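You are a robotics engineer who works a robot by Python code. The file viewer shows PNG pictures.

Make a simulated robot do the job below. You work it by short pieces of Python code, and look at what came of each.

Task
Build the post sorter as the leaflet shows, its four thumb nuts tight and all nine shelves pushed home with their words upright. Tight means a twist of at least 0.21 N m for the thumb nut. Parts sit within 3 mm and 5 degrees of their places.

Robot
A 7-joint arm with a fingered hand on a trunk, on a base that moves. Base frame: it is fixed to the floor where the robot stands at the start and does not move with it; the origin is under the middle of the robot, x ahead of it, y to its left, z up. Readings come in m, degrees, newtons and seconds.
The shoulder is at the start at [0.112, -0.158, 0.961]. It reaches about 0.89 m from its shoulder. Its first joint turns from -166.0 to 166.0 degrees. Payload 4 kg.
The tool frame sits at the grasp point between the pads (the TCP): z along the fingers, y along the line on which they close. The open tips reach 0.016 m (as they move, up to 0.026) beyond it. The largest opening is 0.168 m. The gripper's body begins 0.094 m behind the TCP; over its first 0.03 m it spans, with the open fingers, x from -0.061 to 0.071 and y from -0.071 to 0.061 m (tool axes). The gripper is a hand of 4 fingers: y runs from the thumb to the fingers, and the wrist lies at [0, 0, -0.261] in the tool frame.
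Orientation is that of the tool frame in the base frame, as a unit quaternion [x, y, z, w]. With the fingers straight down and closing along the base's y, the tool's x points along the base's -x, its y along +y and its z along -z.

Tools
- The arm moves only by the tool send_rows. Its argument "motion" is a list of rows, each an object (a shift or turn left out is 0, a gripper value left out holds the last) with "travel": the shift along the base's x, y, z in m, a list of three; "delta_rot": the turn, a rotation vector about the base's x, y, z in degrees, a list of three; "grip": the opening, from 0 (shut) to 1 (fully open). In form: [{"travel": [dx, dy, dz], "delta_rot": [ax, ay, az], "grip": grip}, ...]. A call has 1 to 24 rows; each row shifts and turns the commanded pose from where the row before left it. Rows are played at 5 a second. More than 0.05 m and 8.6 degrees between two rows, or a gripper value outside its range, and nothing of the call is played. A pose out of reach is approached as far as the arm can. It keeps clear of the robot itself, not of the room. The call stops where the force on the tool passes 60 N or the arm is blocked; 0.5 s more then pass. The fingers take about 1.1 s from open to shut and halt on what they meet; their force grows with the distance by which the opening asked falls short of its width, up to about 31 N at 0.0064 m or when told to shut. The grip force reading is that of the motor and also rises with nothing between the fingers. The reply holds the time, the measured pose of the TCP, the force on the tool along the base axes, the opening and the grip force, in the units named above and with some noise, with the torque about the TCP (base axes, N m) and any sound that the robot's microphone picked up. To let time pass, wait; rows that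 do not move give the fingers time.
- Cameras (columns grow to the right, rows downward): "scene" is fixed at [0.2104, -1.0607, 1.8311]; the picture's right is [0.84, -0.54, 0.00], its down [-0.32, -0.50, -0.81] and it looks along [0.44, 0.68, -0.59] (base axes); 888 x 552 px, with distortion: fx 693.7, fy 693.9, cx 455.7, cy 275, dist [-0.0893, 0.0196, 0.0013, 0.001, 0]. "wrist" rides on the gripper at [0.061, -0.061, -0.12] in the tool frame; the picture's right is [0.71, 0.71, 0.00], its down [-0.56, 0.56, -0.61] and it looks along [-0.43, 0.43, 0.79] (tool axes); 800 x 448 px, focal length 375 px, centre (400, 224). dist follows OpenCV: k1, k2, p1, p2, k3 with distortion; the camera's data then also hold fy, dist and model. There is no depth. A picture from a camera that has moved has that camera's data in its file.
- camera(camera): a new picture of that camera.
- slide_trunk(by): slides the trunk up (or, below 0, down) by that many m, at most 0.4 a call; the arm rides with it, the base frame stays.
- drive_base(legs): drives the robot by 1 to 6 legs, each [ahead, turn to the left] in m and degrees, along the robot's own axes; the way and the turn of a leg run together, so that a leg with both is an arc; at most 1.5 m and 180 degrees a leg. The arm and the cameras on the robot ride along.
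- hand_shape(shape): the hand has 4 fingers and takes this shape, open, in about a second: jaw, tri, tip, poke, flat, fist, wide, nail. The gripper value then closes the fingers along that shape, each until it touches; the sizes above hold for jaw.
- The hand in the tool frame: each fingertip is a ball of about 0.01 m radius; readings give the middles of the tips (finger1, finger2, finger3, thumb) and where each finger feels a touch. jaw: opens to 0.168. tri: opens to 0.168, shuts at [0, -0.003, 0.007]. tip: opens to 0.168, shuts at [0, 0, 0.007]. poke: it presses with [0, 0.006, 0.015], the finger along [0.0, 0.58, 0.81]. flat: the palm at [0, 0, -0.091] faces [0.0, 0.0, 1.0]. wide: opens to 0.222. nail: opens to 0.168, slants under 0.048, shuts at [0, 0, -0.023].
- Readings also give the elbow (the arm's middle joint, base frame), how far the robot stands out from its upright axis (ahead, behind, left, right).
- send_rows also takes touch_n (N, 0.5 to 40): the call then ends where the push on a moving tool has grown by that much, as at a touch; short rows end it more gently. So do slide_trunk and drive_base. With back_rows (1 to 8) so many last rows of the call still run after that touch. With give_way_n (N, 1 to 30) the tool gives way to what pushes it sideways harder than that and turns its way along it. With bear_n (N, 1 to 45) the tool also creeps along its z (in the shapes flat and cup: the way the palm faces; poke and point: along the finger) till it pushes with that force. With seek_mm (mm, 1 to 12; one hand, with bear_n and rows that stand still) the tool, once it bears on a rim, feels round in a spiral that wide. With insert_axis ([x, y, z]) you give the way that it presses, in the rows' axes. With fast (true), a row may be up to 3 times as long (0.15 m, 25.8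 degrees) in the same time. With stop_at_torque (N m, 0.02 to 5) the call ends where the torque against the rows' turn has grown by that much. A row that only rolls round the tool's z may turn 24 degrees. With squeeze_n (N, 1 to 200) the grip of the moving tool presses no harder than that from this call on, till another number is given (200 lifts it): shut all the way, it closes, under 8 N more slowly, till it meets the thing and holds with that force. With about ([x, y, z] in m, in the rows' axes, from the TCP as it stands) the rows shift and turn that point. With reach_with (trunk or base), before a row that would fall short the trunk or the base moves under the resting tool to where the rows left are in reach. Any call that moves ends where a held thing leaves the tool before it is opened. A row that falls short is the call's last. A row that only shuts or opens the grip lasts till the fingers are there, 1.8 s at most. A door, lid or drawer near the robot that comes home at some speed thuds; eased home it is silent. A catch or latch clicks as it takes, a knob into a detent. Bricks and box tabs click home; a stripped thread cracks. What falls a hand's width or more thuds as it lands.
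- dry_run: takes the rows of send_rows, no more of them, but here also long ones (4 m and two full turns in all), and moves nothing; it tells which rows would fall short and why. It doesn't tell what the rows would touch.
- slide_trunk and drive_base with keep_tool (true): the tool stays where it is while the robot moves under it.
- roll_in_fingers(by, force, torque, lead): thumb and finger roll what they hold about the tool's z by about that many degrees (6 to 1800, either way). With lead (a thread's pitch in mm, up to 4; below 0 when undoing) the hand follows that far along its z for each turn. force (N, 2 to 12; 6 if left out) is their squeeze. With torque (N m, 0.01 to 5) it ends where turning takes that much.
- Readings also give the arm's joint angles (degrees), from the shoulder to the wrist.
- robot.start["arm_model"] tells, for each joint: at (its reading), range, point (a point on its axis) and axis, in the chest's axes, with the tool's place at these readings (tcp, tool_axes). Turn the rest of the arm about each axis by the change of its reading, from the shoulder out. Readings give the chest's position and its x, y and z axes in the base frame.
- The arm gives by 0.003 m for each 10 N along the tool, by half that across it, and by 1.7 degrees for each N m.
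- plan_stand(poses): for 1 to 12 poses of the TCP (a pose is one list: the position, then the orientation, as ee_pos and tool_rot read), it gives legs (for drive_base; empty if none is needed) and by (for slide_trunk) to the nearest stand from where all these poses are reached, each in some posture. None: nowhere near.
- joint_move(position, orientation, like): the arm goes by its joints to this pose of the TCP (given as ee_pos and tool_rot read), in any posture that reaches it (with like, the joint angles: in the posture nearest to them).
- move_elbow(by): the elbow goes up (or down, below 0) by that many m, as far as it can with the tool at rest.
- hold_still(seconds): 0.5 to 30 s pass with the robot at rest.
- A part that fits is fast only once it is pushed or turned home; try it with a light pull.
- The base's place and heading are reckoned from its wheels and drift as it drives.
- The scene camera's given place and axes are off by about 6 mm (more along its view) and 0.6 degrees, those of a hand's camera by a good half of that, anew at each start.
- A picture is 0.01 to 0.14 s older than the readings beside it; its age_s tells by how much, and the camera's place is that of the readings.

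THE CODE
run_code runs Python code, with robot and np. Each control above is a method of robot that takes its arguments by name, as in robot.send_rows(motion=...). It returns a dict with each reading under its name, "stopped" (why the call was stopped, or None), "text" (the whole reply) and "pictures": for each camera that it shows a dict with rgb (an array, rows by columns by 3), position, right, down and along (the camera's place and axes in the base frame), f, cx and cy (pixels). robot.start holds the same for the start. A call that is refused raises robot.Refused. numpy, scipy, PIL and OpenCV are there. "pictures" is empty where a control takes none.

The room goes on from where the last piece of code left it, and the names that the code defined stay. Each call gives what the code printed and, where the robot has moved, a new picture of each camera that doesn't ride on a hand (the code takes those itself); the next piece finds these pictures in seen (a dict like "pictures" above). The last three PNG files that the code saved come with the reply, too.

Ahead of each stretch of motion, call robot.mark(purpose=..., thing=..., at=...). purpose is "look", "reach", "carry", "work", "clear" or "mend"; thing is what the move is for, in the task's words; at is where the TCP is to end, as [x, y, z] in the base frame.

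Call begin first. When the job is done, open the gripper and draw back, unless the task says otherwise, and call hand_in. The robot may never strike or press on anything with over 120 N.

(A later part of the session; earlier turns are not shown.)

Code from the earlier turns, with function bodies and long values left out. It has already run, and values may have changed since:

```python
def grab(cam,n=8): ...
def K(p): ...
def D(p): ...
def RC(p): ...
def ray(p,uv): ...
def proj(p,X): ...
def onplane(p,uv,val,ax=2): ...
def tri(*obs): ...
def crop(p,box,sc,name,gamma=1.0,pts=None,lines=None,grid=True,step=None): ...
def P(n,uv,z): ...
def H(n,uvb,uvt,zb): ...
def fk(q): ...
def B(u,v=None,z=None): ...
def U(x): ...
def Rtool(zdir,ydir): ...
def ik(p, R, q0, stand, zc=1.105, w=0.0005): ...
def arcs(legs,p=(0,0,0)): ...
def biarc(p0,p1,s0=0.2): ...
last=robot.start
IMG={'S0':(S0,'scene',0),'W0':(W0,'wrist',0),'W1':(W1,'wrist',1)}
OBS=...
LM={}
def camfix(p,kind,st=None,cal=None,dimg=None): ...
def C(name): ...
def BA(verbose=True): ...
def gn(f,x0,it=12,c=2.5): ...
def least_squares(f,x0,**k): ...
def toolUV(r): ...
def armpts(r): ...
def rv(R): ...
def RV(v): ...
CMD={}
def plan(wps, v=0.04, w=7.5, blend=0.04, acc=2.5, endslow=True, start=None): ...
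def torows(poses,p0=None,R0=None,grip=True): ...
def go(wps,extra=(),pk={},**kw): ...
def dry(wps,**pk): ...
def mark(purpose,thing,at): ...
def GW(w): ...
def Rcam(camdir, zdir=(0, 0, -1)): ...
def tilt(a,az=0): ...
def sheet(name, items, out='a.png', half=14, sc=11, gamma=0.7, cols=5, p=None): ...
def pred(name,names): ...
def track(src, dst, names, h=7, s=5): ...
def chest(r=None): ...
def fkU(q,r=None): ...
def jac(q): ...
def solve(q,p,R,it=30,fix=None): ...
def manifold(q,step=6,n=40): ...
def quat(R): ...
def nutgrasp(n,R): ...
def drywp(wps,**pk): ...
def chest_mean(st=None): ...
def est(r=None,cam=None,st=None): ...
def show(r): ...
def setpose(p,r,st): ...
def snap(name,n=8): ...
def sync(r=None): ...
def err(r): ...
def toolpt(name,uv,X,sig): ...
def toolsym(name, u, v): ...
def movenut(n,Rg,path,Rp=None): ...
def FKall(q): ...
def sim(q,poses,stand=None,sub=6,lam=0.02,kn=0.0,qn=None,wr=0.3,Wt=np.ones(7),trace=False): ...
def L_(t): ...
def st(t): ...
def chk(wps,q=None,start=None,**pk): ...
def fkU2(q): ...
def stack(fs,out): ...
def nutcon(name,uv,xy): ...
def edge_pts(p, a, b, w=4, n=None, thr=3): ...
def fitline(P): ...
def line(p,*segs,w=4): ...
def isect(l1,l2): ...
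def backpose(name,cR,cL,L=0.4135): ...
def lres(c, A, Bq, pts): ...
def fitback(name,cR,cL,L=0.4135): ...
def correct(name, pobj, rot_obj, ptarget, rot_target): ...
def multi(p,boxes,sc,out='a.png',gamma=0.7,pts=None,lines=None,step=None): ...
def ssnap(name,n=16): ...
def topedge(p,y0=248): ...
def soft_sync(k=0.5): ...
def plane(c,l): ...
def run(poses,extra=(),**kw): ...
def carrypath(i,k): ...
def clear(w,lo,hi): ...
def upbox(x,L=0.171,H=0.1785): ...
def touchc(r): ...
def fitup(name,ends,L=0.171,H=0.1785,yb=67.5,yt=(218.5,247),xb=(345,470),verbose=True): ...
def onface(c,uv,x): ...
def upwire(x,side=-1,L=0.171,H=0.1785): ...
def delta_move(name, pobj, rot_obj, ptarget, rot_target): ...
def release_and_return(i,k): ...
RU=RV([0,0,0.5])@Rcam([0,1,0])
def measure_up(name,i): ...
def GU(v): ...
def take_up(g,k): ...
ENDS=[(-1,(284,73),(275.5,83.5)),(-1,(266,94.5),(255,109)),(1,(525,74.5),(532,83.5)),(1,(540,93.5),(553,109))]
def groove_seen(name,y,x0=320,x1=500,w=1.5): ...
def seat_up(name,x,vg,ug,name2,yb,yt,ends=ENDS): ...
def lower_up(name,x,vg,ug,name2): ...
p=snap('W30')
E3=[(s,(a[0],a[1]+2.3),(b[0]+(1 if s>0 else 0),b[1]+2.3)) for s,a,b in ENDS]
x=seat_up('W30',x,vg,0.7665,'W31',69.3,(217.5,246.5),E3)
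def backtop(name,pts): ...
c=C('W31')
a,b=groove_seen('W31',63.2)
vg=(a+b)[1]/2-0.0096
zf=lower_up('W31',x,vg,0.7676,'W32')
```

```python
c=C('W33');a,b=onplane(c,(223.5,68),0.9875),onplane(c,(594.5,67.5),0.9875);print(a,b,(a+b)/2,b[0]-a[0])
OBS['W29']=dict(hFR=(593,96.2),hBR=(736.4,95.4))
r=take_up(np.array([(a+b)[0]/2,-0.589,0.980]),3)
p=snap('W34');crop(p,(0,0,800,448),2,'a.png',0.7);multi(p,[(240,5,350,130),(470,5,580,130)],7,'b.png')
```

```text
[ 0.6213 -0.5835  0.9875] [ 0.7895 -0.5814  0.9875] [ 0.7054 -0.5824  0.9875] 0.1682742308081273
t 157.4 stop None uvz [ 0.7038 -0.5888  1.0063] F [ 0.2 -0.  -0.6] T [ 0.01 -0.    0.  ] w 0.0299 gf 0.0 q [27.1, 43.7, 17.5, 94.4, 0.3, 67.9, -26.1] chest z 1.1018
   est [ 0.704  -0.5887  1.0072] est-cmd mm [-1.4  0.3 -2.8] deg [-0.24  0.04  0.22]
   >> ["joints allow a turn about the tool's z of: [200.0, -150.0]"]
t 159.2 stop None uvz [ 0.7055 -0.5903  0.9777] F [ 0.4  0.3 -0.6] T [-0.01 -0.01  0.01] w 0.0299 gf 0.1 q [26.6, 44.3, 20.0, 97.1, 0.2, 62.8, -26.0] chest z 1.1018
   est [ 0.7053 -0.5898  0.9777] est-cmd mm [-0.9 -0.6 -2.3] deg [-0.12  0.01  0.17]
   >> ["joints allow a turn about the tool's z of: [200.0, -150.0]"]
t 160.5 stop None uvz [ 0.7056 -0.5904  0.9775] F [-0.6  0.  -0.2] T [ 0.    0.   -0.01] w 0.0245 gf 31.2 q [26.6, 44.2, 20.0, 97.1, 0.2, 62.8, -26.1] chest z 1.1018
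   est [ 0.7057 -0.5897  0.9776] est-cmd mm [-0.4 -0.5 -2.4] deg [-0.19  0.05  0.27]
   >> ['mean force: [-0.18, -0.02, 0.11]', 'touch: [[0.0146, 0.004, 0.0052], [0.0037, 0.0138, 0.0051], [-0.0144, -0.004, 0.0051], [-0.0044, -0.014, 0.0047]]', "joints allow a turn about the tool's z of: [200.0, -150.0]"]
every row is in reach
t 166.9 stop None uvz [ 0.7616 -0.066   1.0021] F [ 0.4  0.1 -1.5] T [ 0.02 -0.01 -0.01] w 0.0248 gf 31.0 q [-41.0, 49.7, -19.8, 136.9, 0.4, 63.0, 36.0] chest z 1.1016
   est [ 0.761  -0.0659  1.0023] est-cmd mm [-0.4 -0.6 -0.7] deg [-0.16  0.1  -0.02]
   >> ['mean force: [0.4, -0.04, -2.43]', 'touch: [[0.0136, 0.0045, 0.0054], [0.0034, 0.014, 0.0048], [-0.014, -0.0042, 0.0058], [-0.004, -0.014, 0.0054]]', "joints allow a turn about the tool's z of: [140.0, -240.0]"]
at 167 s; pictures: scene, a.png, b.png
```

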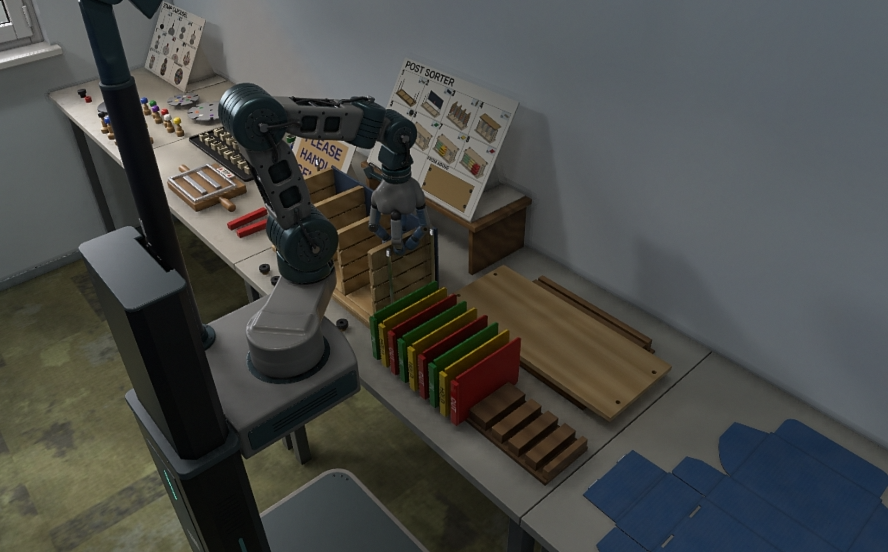

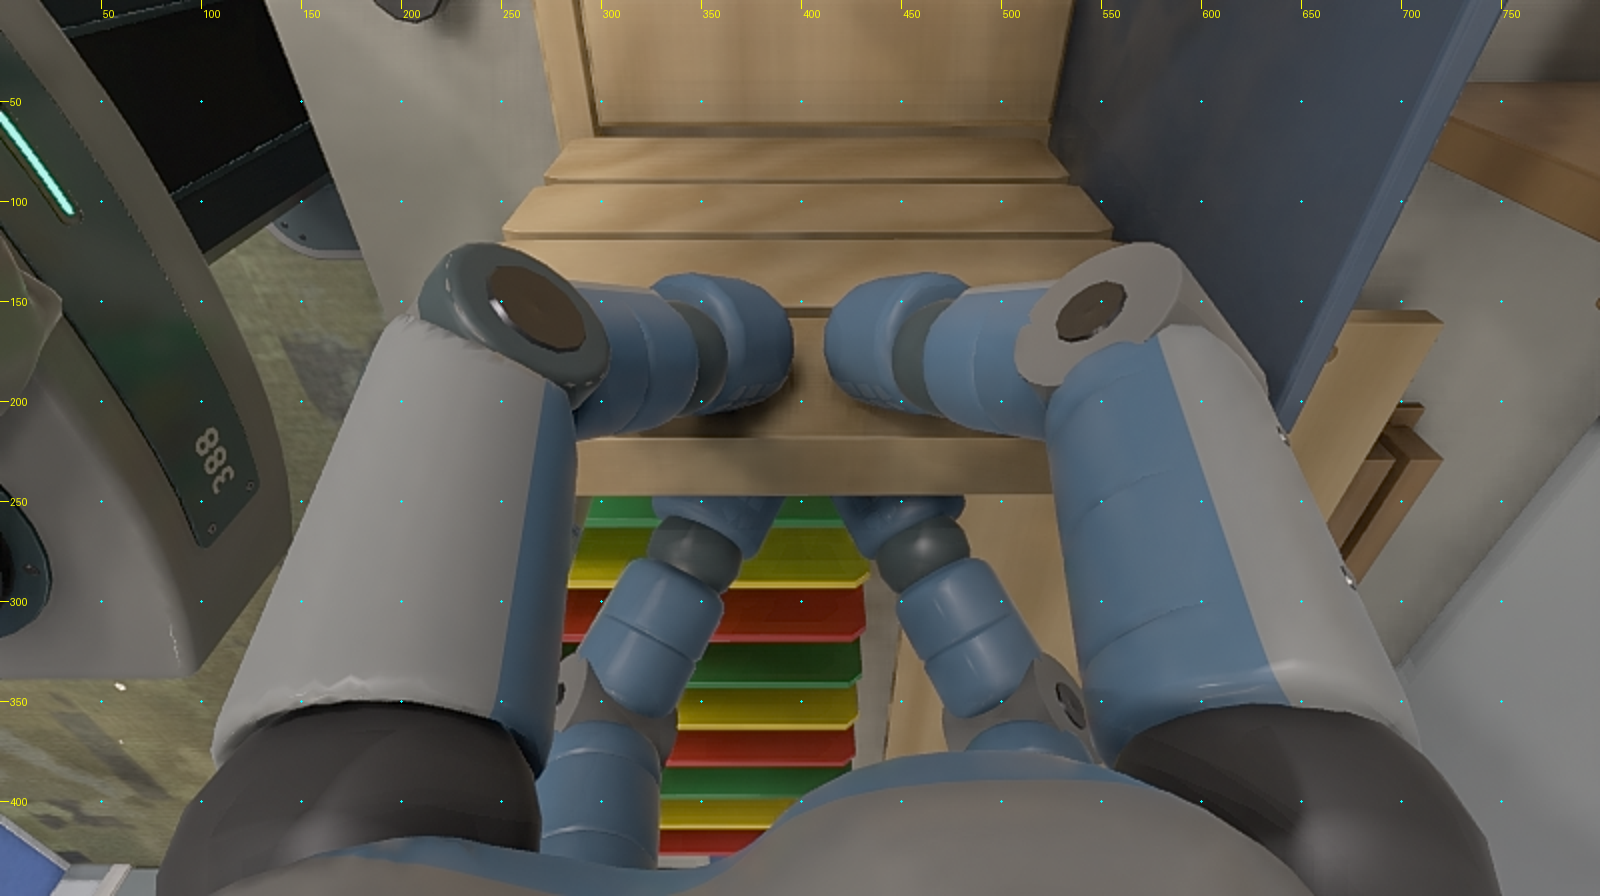

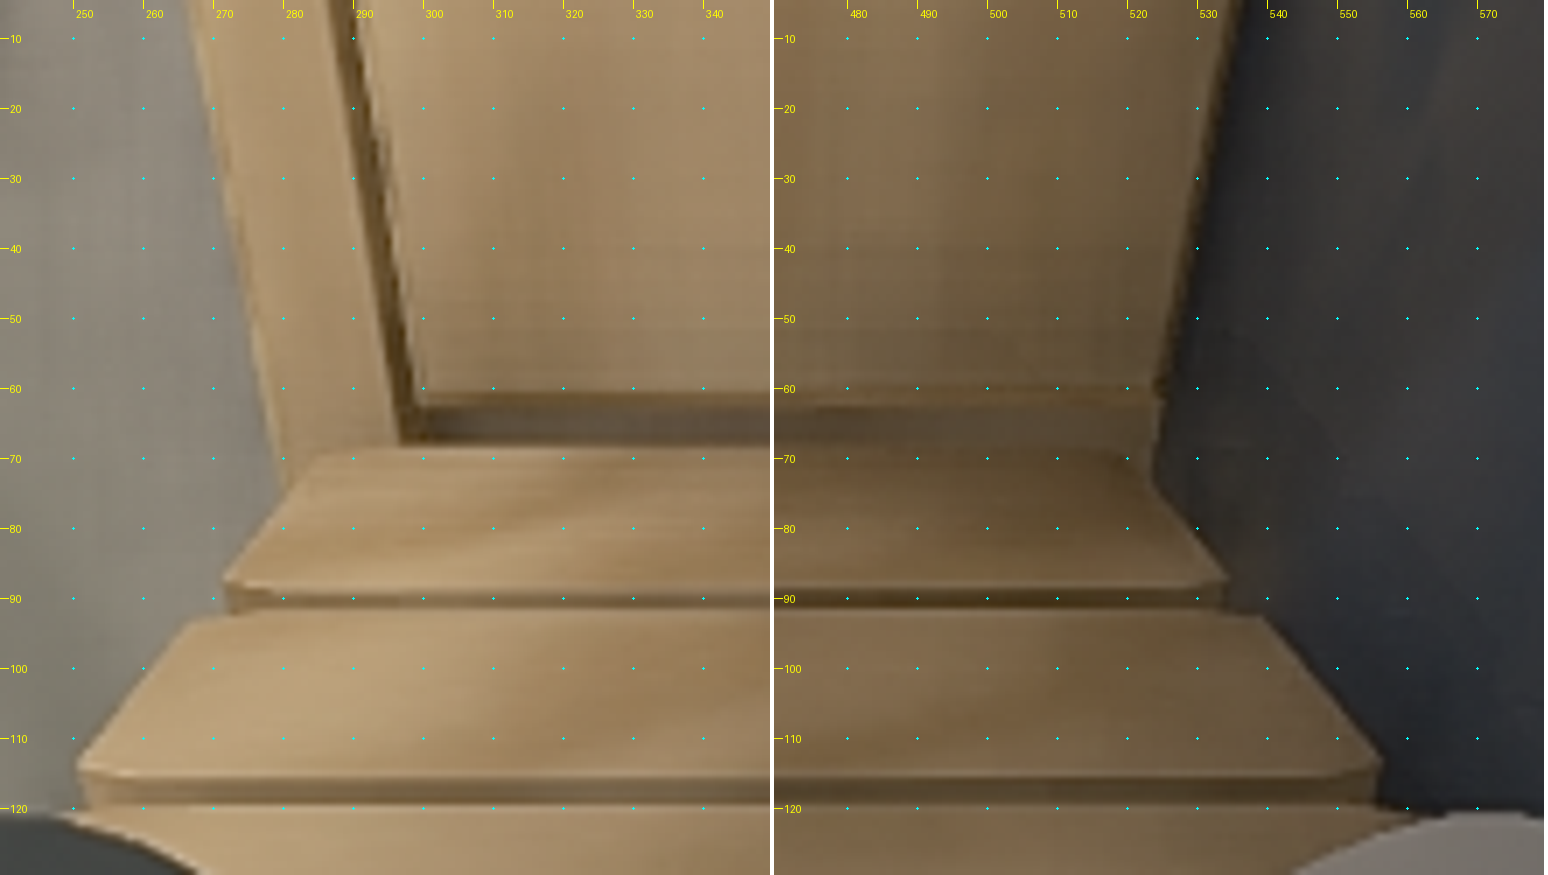

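```python
E4=[(-1,(282,73.5),(273.5,84.5)),(-1,(264.5,95.5),(253,110)),(1,(525,75.5),(532.5,84.5)),(1,(541,94.5),(554.5,110.5))]
x=fitup('W34',E4,L=0.168,yb=68.2,yt=(218,247))
a,b=groove_seen('W34',60.2);c=C('W34');print('front rim top edge',onplane(c,(295.7,64),0.8242),'island rear',onplane(c,(523.5,59.3),0.8242))
vg=(a+b)[1]/2-0.0096
x=seat_up('W34',x,vg,0.7682,'W35',68.2,(218,247),E4)
multi(IMG['W35'][0],[(240,5,350,130),(470,5,580,130)],7,'b.png')
```

```text
upright [ 0.7611 -0.0651  0.8372  0.3453  0.0085  0.7559  0.0069] 0.18 tcp [ 0.761  -0.0658  1.0022]
island edge [ 0.6993 -0.0569  0.8242] [ 0.8344 -0.0552  0.8242] yaw 0.74
front rim top edge [ 0.6806 -0.0596  0.8242] island rear [ 0.8519 -0.0544  0.8242]
t 168.6 stop None uvz [ 0.7678 -0.0663  0.9955] F [-0.5 -1.  -2.5] T [ 0.01 -0.02 -0.01] w 0.0247 gf 30.9 q [-40.7, 49.1, -17.8, 136.7, 0.3, 61.1, 36.4] chest z 1.1016
   est [ 0.7677 -0.0661  0.9956] est-cmd mm [-0.4 -1.2  0.8] deg [0.2  0.06 0.08]
   >> ['touch: [[0.0137, 0.0036, 0.0053], [0.0035, 0.0147, 0.0053], [-0.0136, -0.0037, 0.0055], [-0.0037, -0.0142, 0.0047]]', "joints allow a turn about the tool's z of: [140.0, -240.0]"]
upright [ 0.7677 -0.0651  0.8306  0.3067  0.2111  0.5748  0.0069] 0.14 tcp [ 0.7676 -0.0659  0.9953]
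at 169 s; pictures: scene, b.png
```

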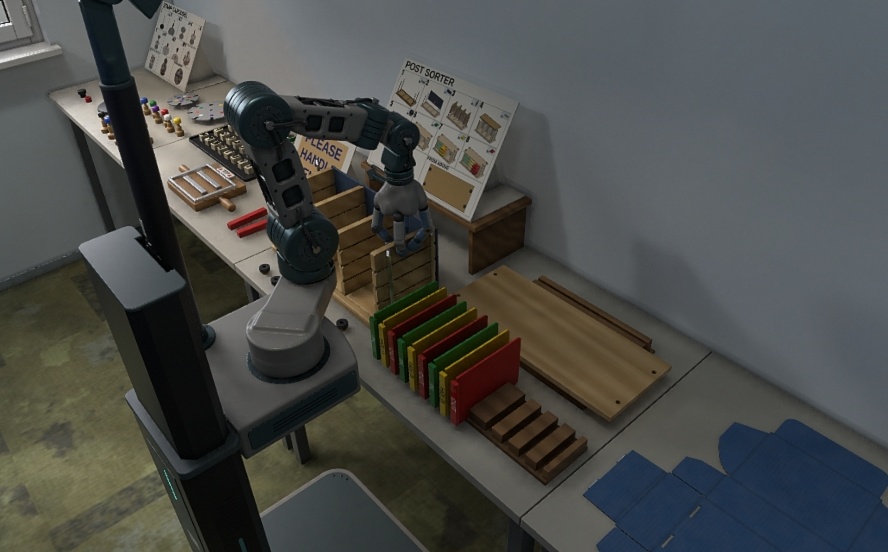

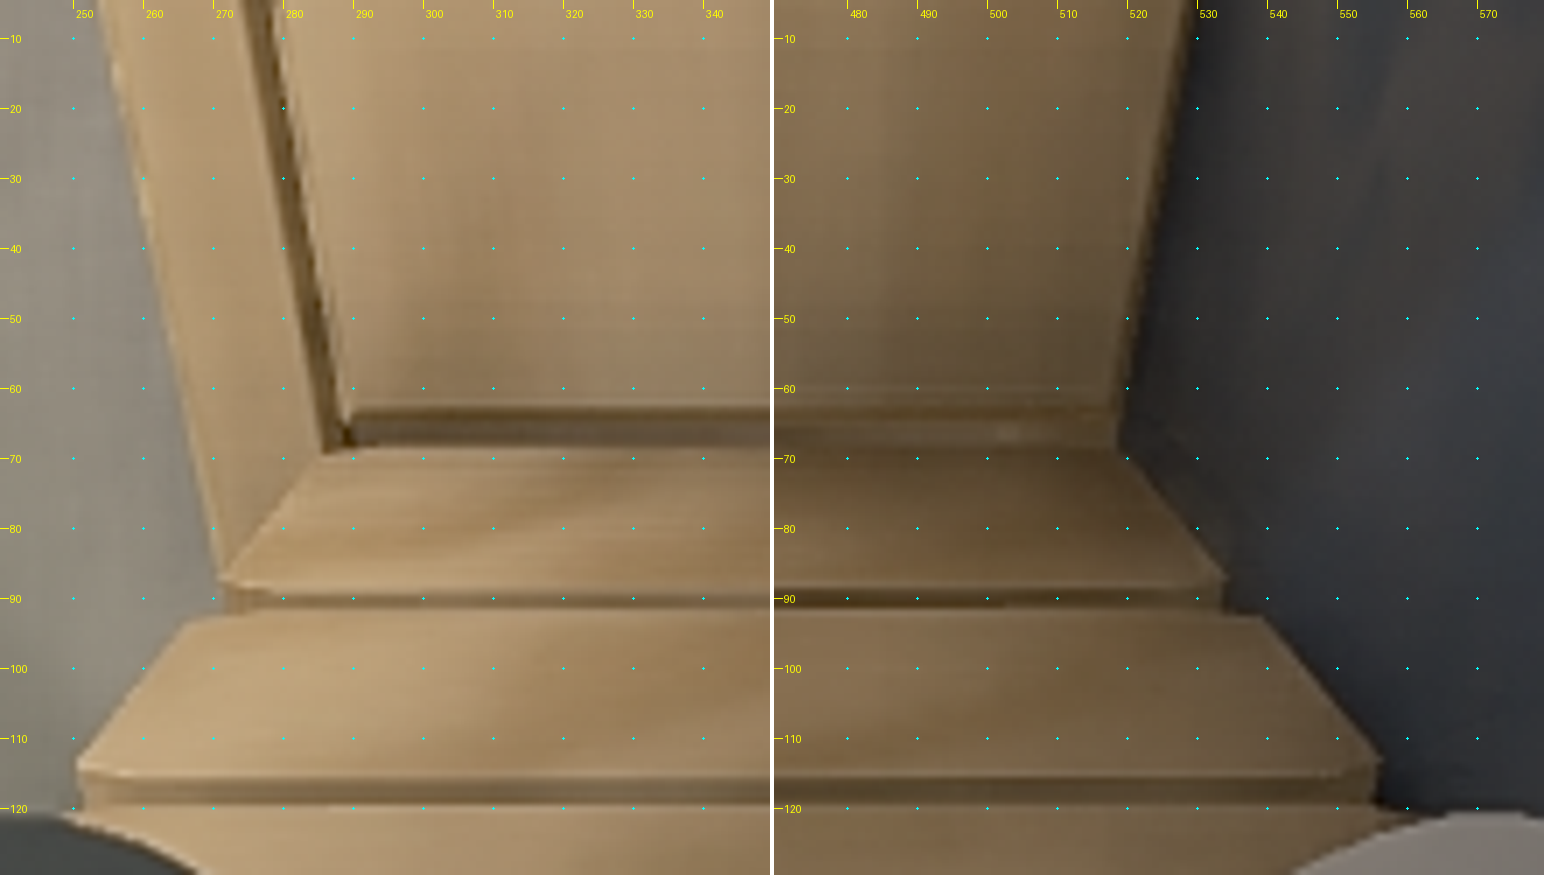

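```python
a,b=groove_seen('W35',62.6);vg=(a+b)[1]/2-0.0096;print(vg)
zf=lower_up('W35',x,vg,0.769,'W36')
if zf<0.821:
    r=release_and_return(None,3)
    p0=CMD['p'].copy()
    RT0=RV([0,0,0.62])@Rtool([0,0,-1],[1,0,0])
    print(rv(RT0@CMD['R'].T))
    w=[(p0+[0,0,0.04],CMD['R']),(p0+[0.01,-0.02,0.085],RU),([0.86,-0.25,1.06],RV([0,0,20])@RU,GW(0.1)),([0.9245,-0.367,1.0],RT0,1.0)]
    chk(w);drywp(w);mark('reach','top',[0.9245,-0.367,0.84])
    r=go(w,pk=dict(blend=0.02),extra=[{}])
    p=snap('W37');crop(p,(0,0,800,448),2,'a.png',0.7)
```

```text
island edge [ 0.7072 -0.0566  0.8242] [ 0.8397 -0.0553  0.8242] yaw 0.59
-0.06556636507751773
t 171.1 stop stopped in row 10: the force on the tool changed by as much as was asked; the commanded pose now lies on the row's line, as far along as the tool got uvz [ 0.7672 -0.0651  0.9846] F [-0.4 -0.3 -1.3] T [-0.01  0.01 -0.01] w 0.0248 gf 31.6 q [-40.7, 48.8, -16.6, 138.1, 0.4, 58.6, 36.5] chest z 1.1015
   est [ 0.7675 -0.0652  0.9846] est-cmd mm [-1.9  0.2  0. ] deg [0.17 0.11 0.07]
   >> ['touch: [[0.0145, 0.0044, 0.0047], [0.004, 0.0142, 0.0046], [-0.0138, -0.0037, 0.0049], [-0.0042, -0.014, 0.0052]]', "joints allow a turn about the tool's z of: [140.0, -240.0]"]
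foot at 0.819811284364359
t 172.4 stop None uvz [ 0.7672 -0.0647  0.9841] F [-0.   0.3 -0.3] T [-0.   -0.02  0.06] w 0.034 gf 0.1 q [-40.7, 48.8, -16.5, 138.1, 0.3, 58.4, 36.6] chest z 1.1016
   est [ 0.7679 -0.0648  0.9841] est-cmd mm [-1.5  0.5  0.3] deg [0.19 0.06 0.06]
   >> ["joints allow a turn about the tool's z of: [140.0, -240.0]"]
[ 0.3231  0.1456 45.0006]
rows 13 end [  1.  34.  20.  92.  -0.  68. -34.] err 0.0 
  min [-41.  34. -20.  92.  -0.  61. -34.] max [  1.  49.  20. 136.   1.  76.  37.]
every row is in reach
t 175.5 stop None uvz [ 0.9249 -0.3662  1.0011] F [-0.3 -0.2  0.1] T [0.   0.03 0.  ] w 0.1675 gf 0.0 q [1.9, 31.6, 19.6, 92.9, 0.6, 67.4, -34.0] chest z 1.1016
   est [ 0.9247 -0.3667  1.0008] est-cmd mm [0.2 0.3 0.8] deg [-0.24  0.07 -0.01]
   >> ["joints allow a turn about the tool's z of: [210.0, -150.0]"]
at 175 s; pictures: scene, b.png, a.png
```

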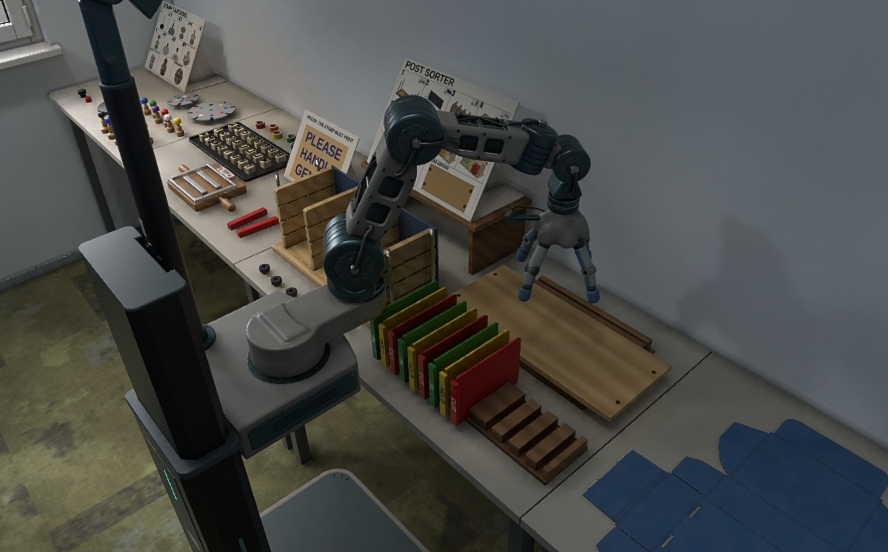

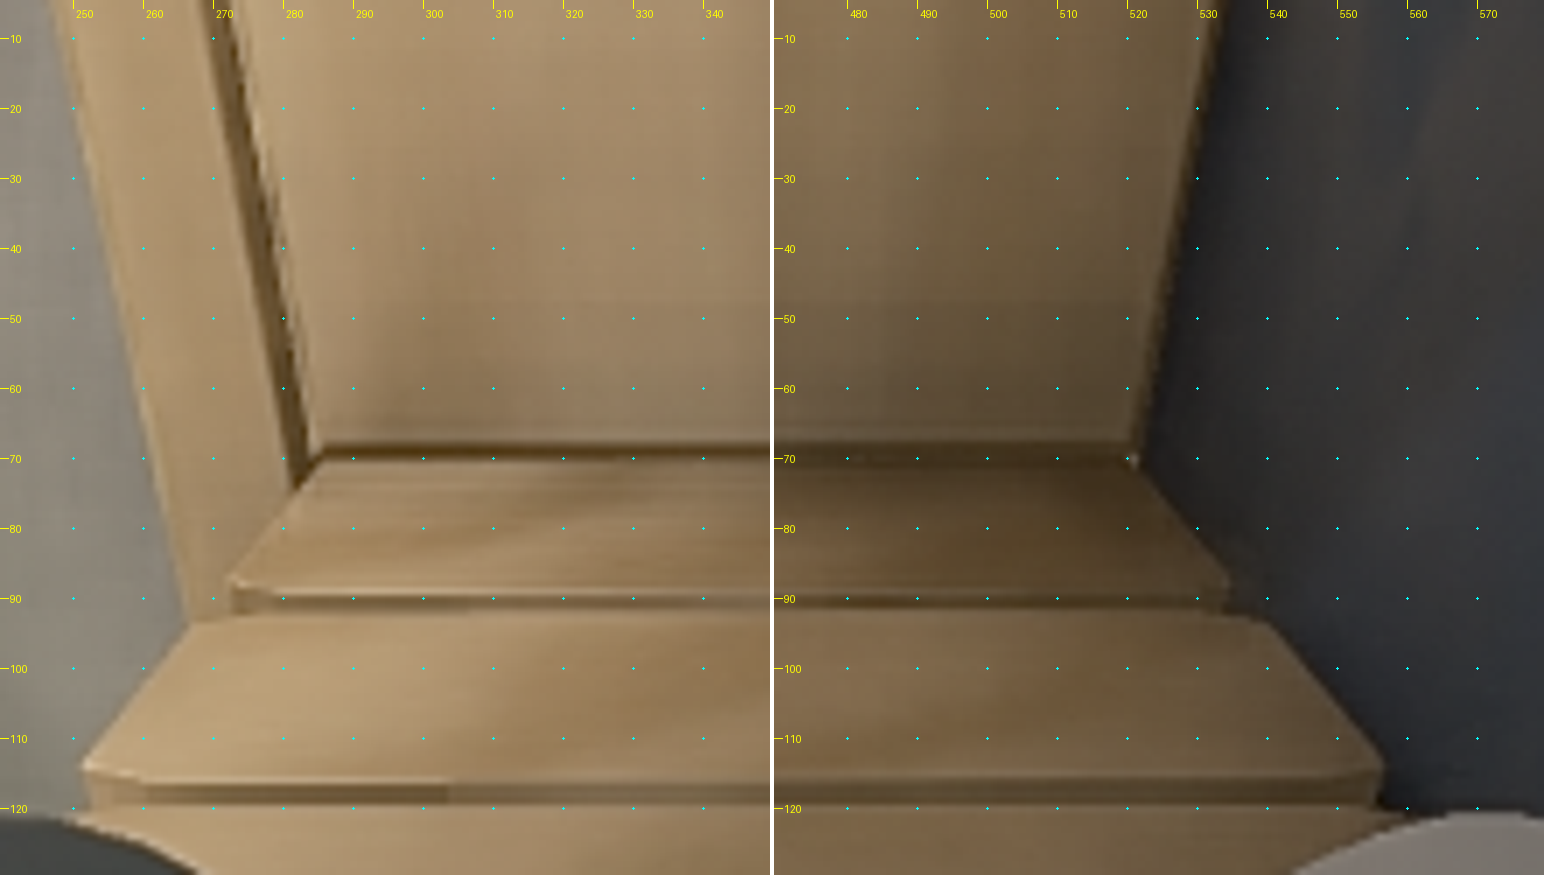

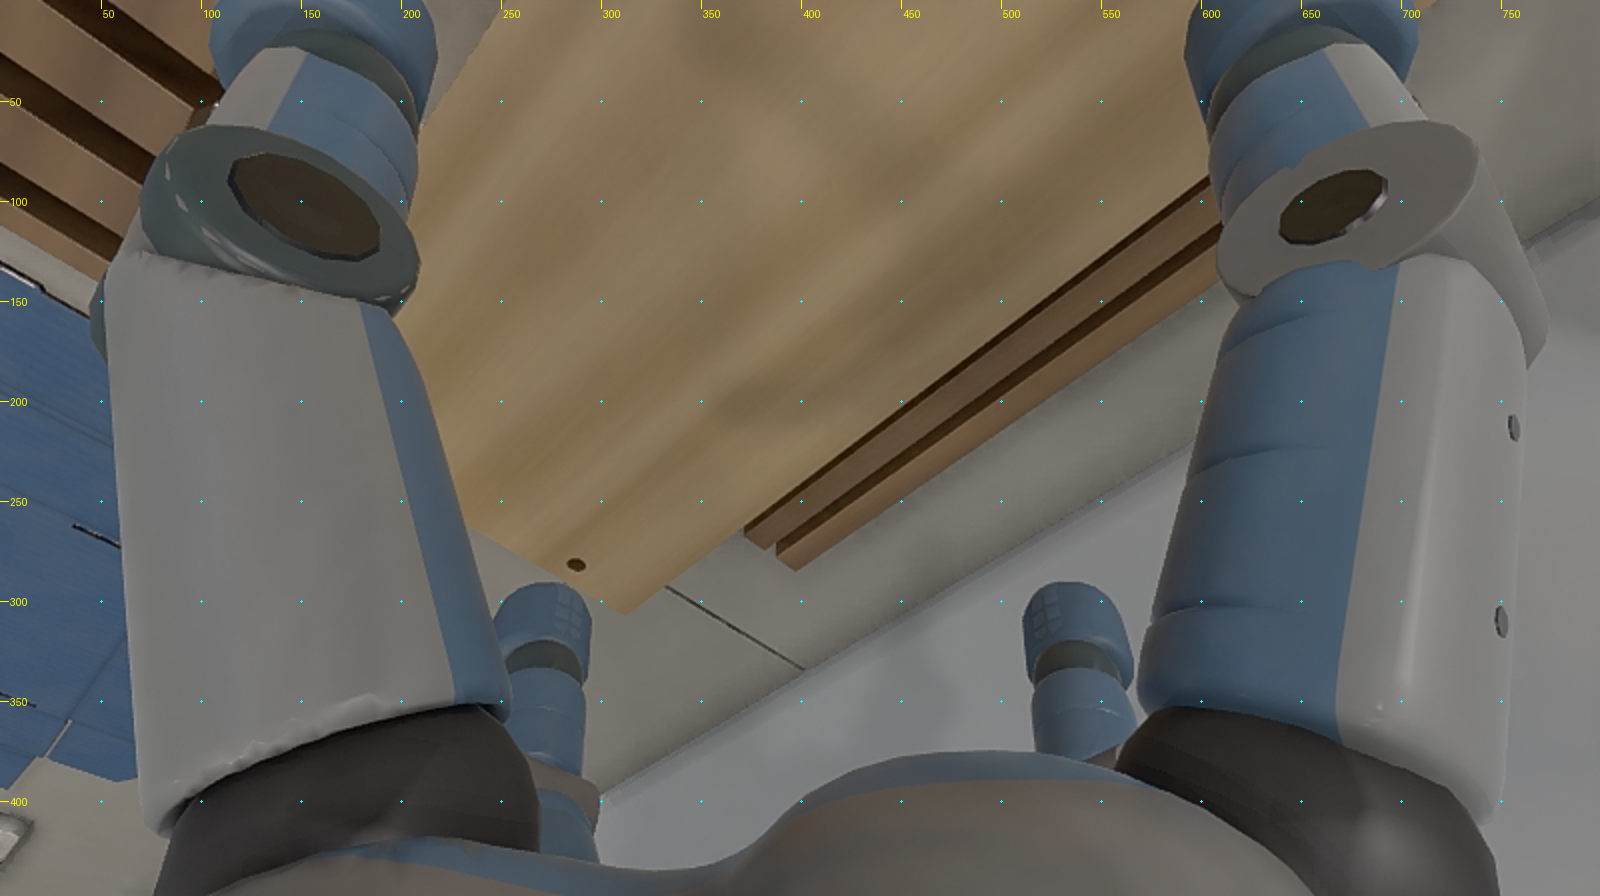

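```python
S5=ssnap('S5')
r=robot.hand_shape(shape='wide');show(r);print(r['text'])
S6=ssnap('S6');p=snap('W38')
crop(p,(0,0,800,448),2,'a.png',0.7)
crop(S6,(480,190,640,330),9,'b.png',0.7)
crop(S5,(440,330,680,500),6,'c.png',0.55)
```

```text
t 176.4 stop None uvz [ 0.925  -0.3661  1.0012] F [-0.1 -0.4  0. ] T [ 0.02 -0.02  0.01] w 0.2199 gf 0.1 q [1.9, 31.6, 19.5, 93.0, 0.6, 67.3, -33.9] chest z 1.1016
clock: 176.4
ee_pos: [0.9727, -0.2084, 1.0012]
tool_rot: [0.643, 0.766, -0.002, 0.002]
contact_force: [0.0, -0.4, 0.0]
torque: [0.02, -0.02, 0.01]
gripper_width: 0.2199
grip_force: 0.1
shape: wide
fingertips: [[0.12, -0.0001, -0.009], [-0.0003, 0.1186, -0.0101], [-0.1216, -0.0005, -0.0118], [-0.0004, -0.1213, -0.0108]]
joint angles: [1.9, 31.6, 19.5, 93.0, 0.6, 67.3, -33.9]
elbow: [0.7173, -0.0968, 1.3401]
trunk travel left (down, up): [-0.587, 0.003]
robot x, y, heading: [0.3784, -0.0804, 10.1]
stands out: [0.692, 0.263, 0.267, 0.362]
chest position: [0.3828, -0.0832, 1.1016]
chest axes: [[0.9844, 0.1758, -0.0001], [-0.1758, 0.9844, 0.0], [0.0001, 0.0, 1.0]]
at 176 s; pictures: scene, a.png, b.png, c.png
```

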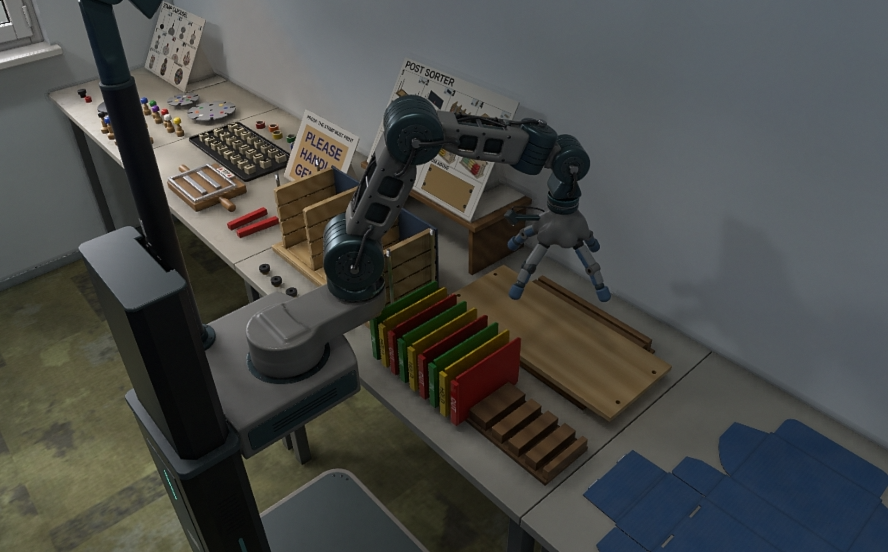

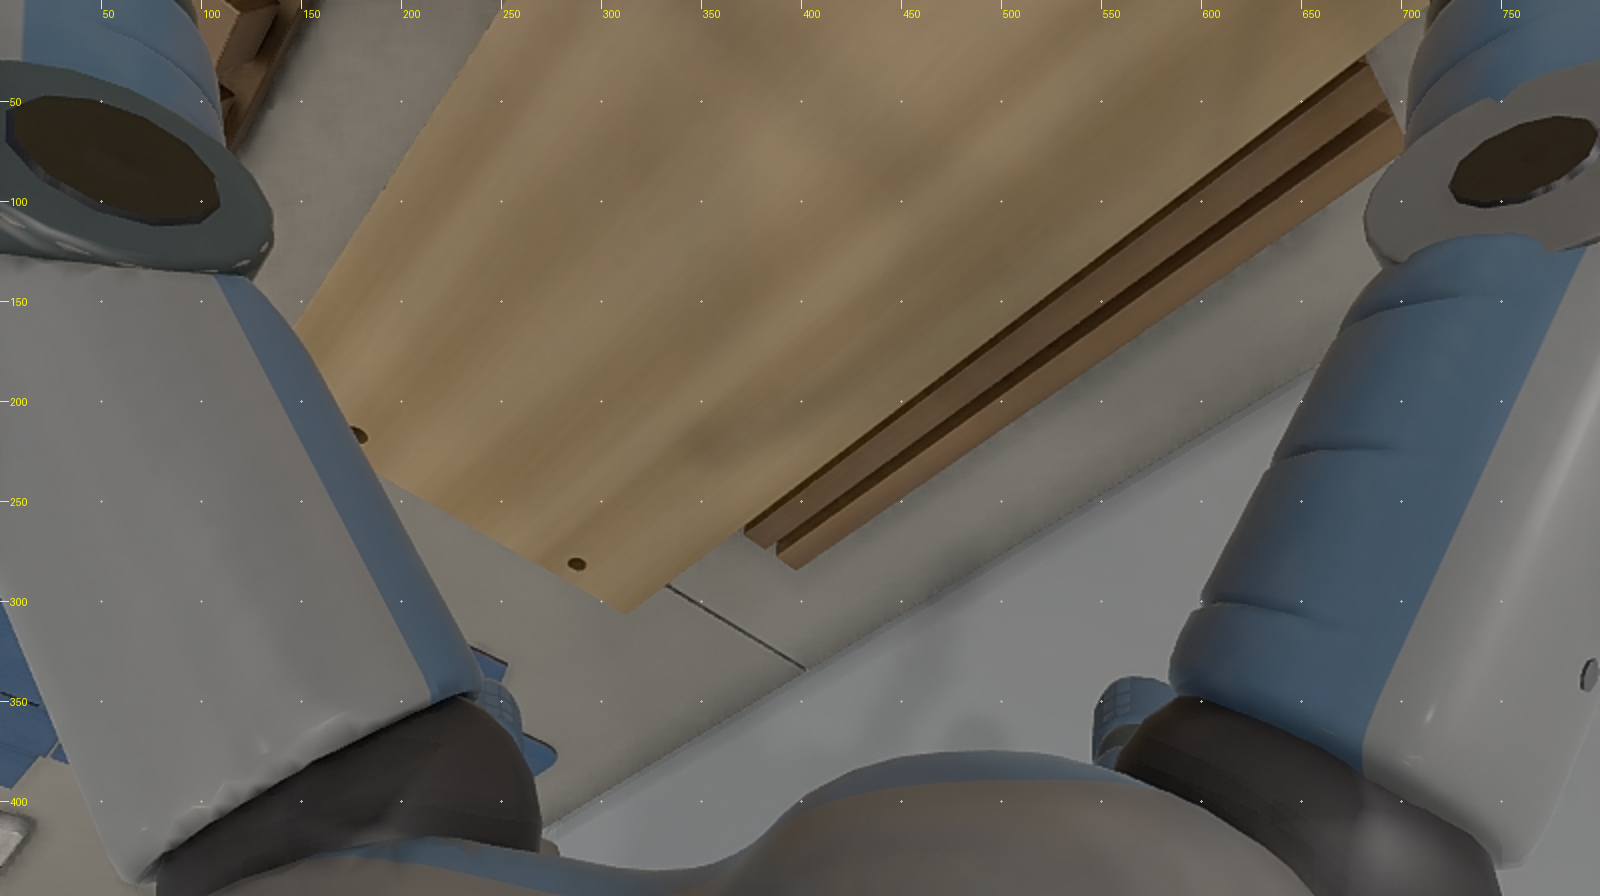

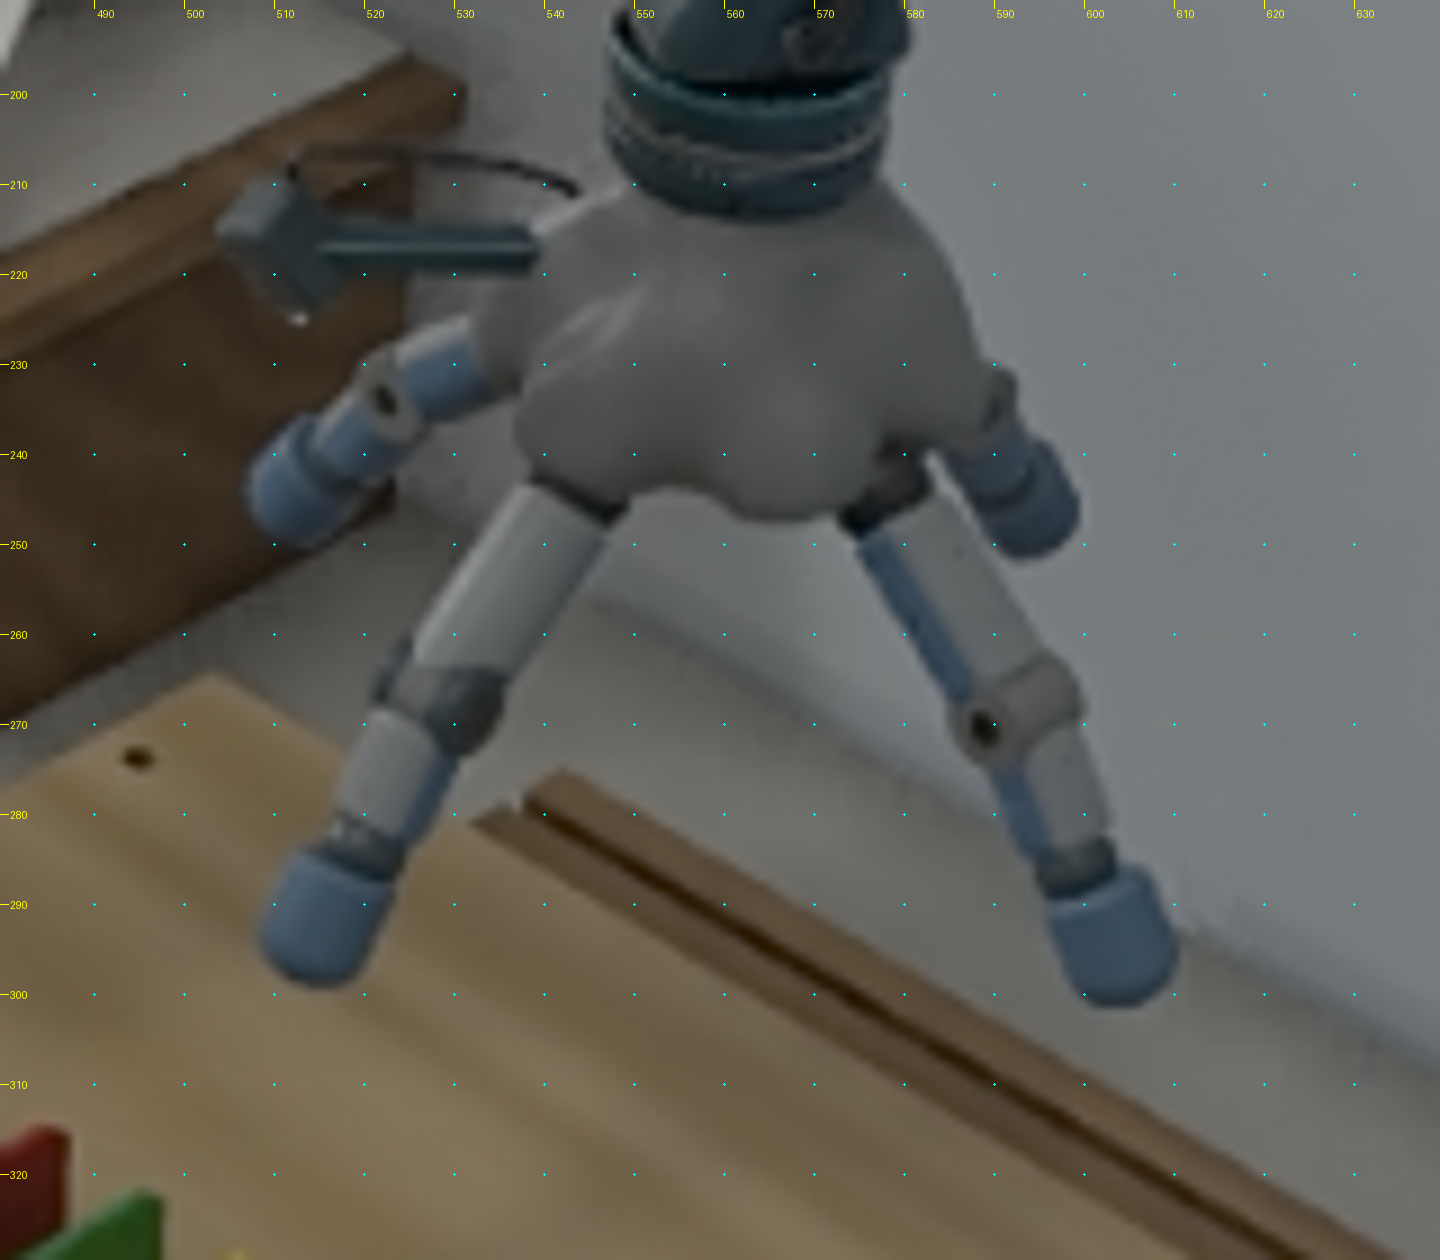

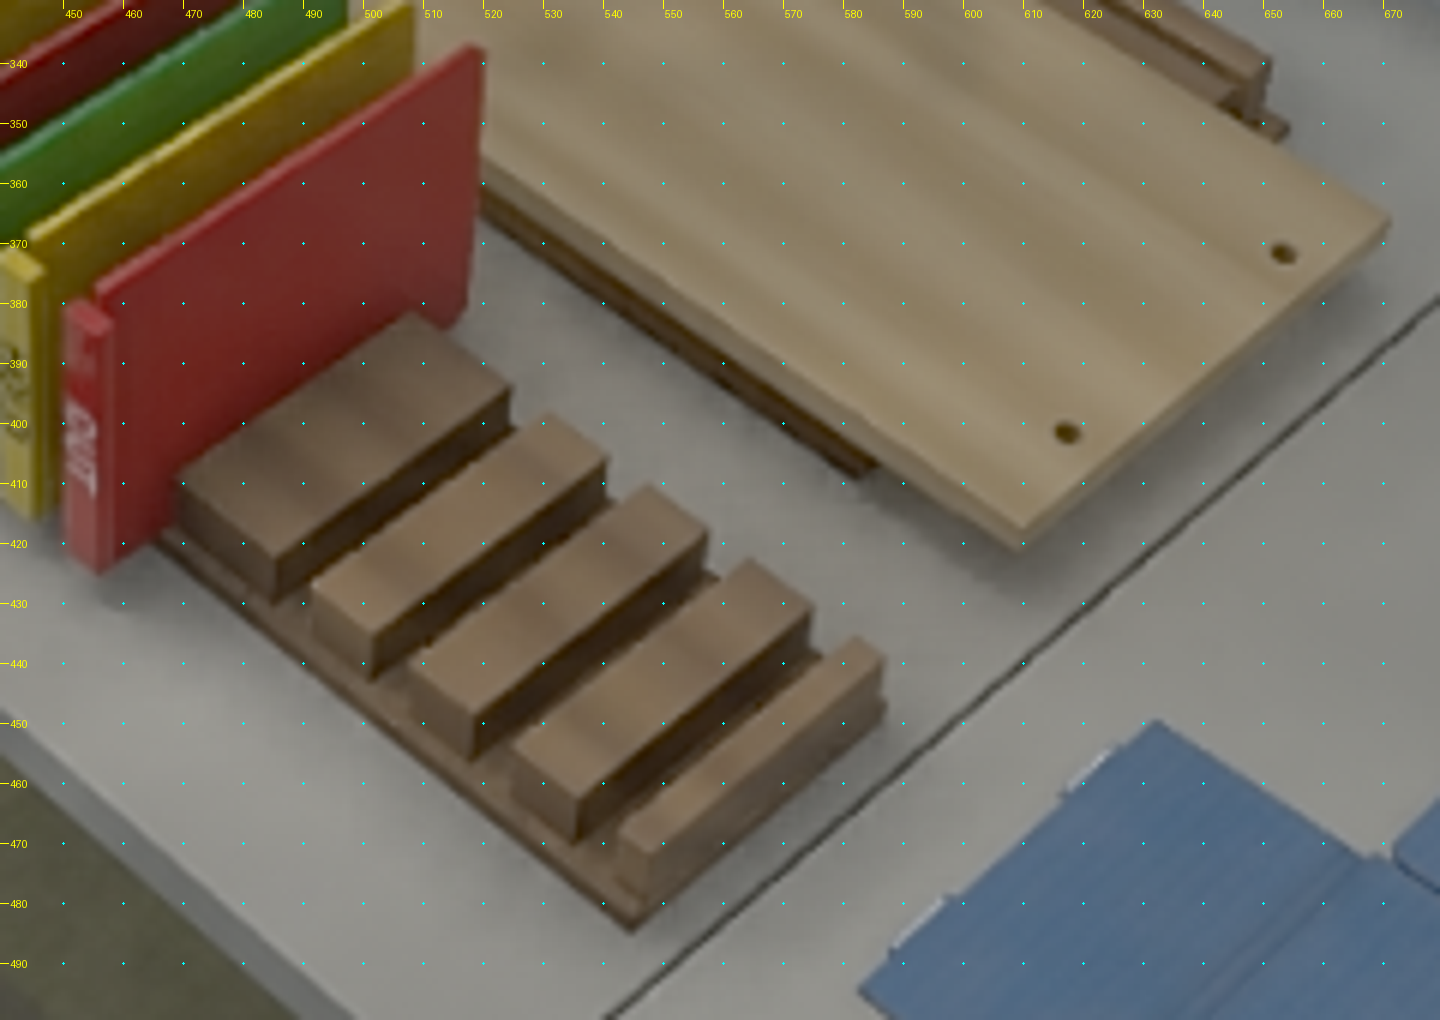

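```python
c=C('S6');pt,Rt=est()
def infinger(uv,ax):
    n=Rt[:,ax];d=ray(c,uv);X=c['position']+d*(n@(pt-c['position']))/(n@d);return Rt.T@(X-pt)
print(proj(c,pt+np.array(last['fingertips'])@Rt.T))
for uv in [(543.5,244.5),(528,268),(519.5,283.5),(515.5,292)]: print('thumb',infinger(uv,0))
for uv in [(578,246),(593,268),(599.5,286),(603,295)]: print('f3',infinger(uv,1))
zt=LM['leg'][2]
print('block',onplane(c,(520,366.5),zt),onplane(c,(583,409.5),zt))
print('top lower corner',onplane(c,(609,421.5),LM['tFR'][1],1),LM['tFR'])
print('rack',onplane(c,(545,485),zt),onplane(c,(587,449),zt),onplane(c,(582.5,435.5),0.842),onplane(c,(548,472),0.842))
c9=C('W9');print('edge',onplane(c9,(480,226.5),0.8485),onplane(c9,(480,213),-0.1245,1))
multi(IMG['W1'][0],[(260,0,460,200)],6,'a.png',gamma=0.5)
```

```text
[[512.6595 245.8074]
 [592.7477 247.2328]
 [603.4602 296.3924]
 [513.9752 294.8311]]
thumb [-0.     -0.044  -0.0915]
thumb [ 0.     -0.0848 -0.0562]
thumb [ 0.     -0.1068 -0.0303]
thumb [ 0.     -0.1169 -0.0151]
f3 [-0.0486 -0.     -0.0918]
f3 [-0.089  -0.     -0.0614]
f3 [-0.1091 -0.     -0.0296]
f3 [-0.1198  0.     -0.0139]
block [ 0.8345 -0.3684  0.8011] [ 0.8393 -0.5382  0.8011]
top lower corner [ 0.8235 -0.6103  0.8379] [ 0.8243 -0.6103  0.8481]
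rack [ 0.6497 -0.6097  0.8011] [ 0.7683 -0.6078  0.8011] [ 0.7573 -0.6004  0.842 ] [ 0.6494 -0.613   0.842 ]
edge [ 0.9646 -0.1222  0.8485] [ 0.968  -0.1245  0.8362]
at 176 s; pictures: a.png
```

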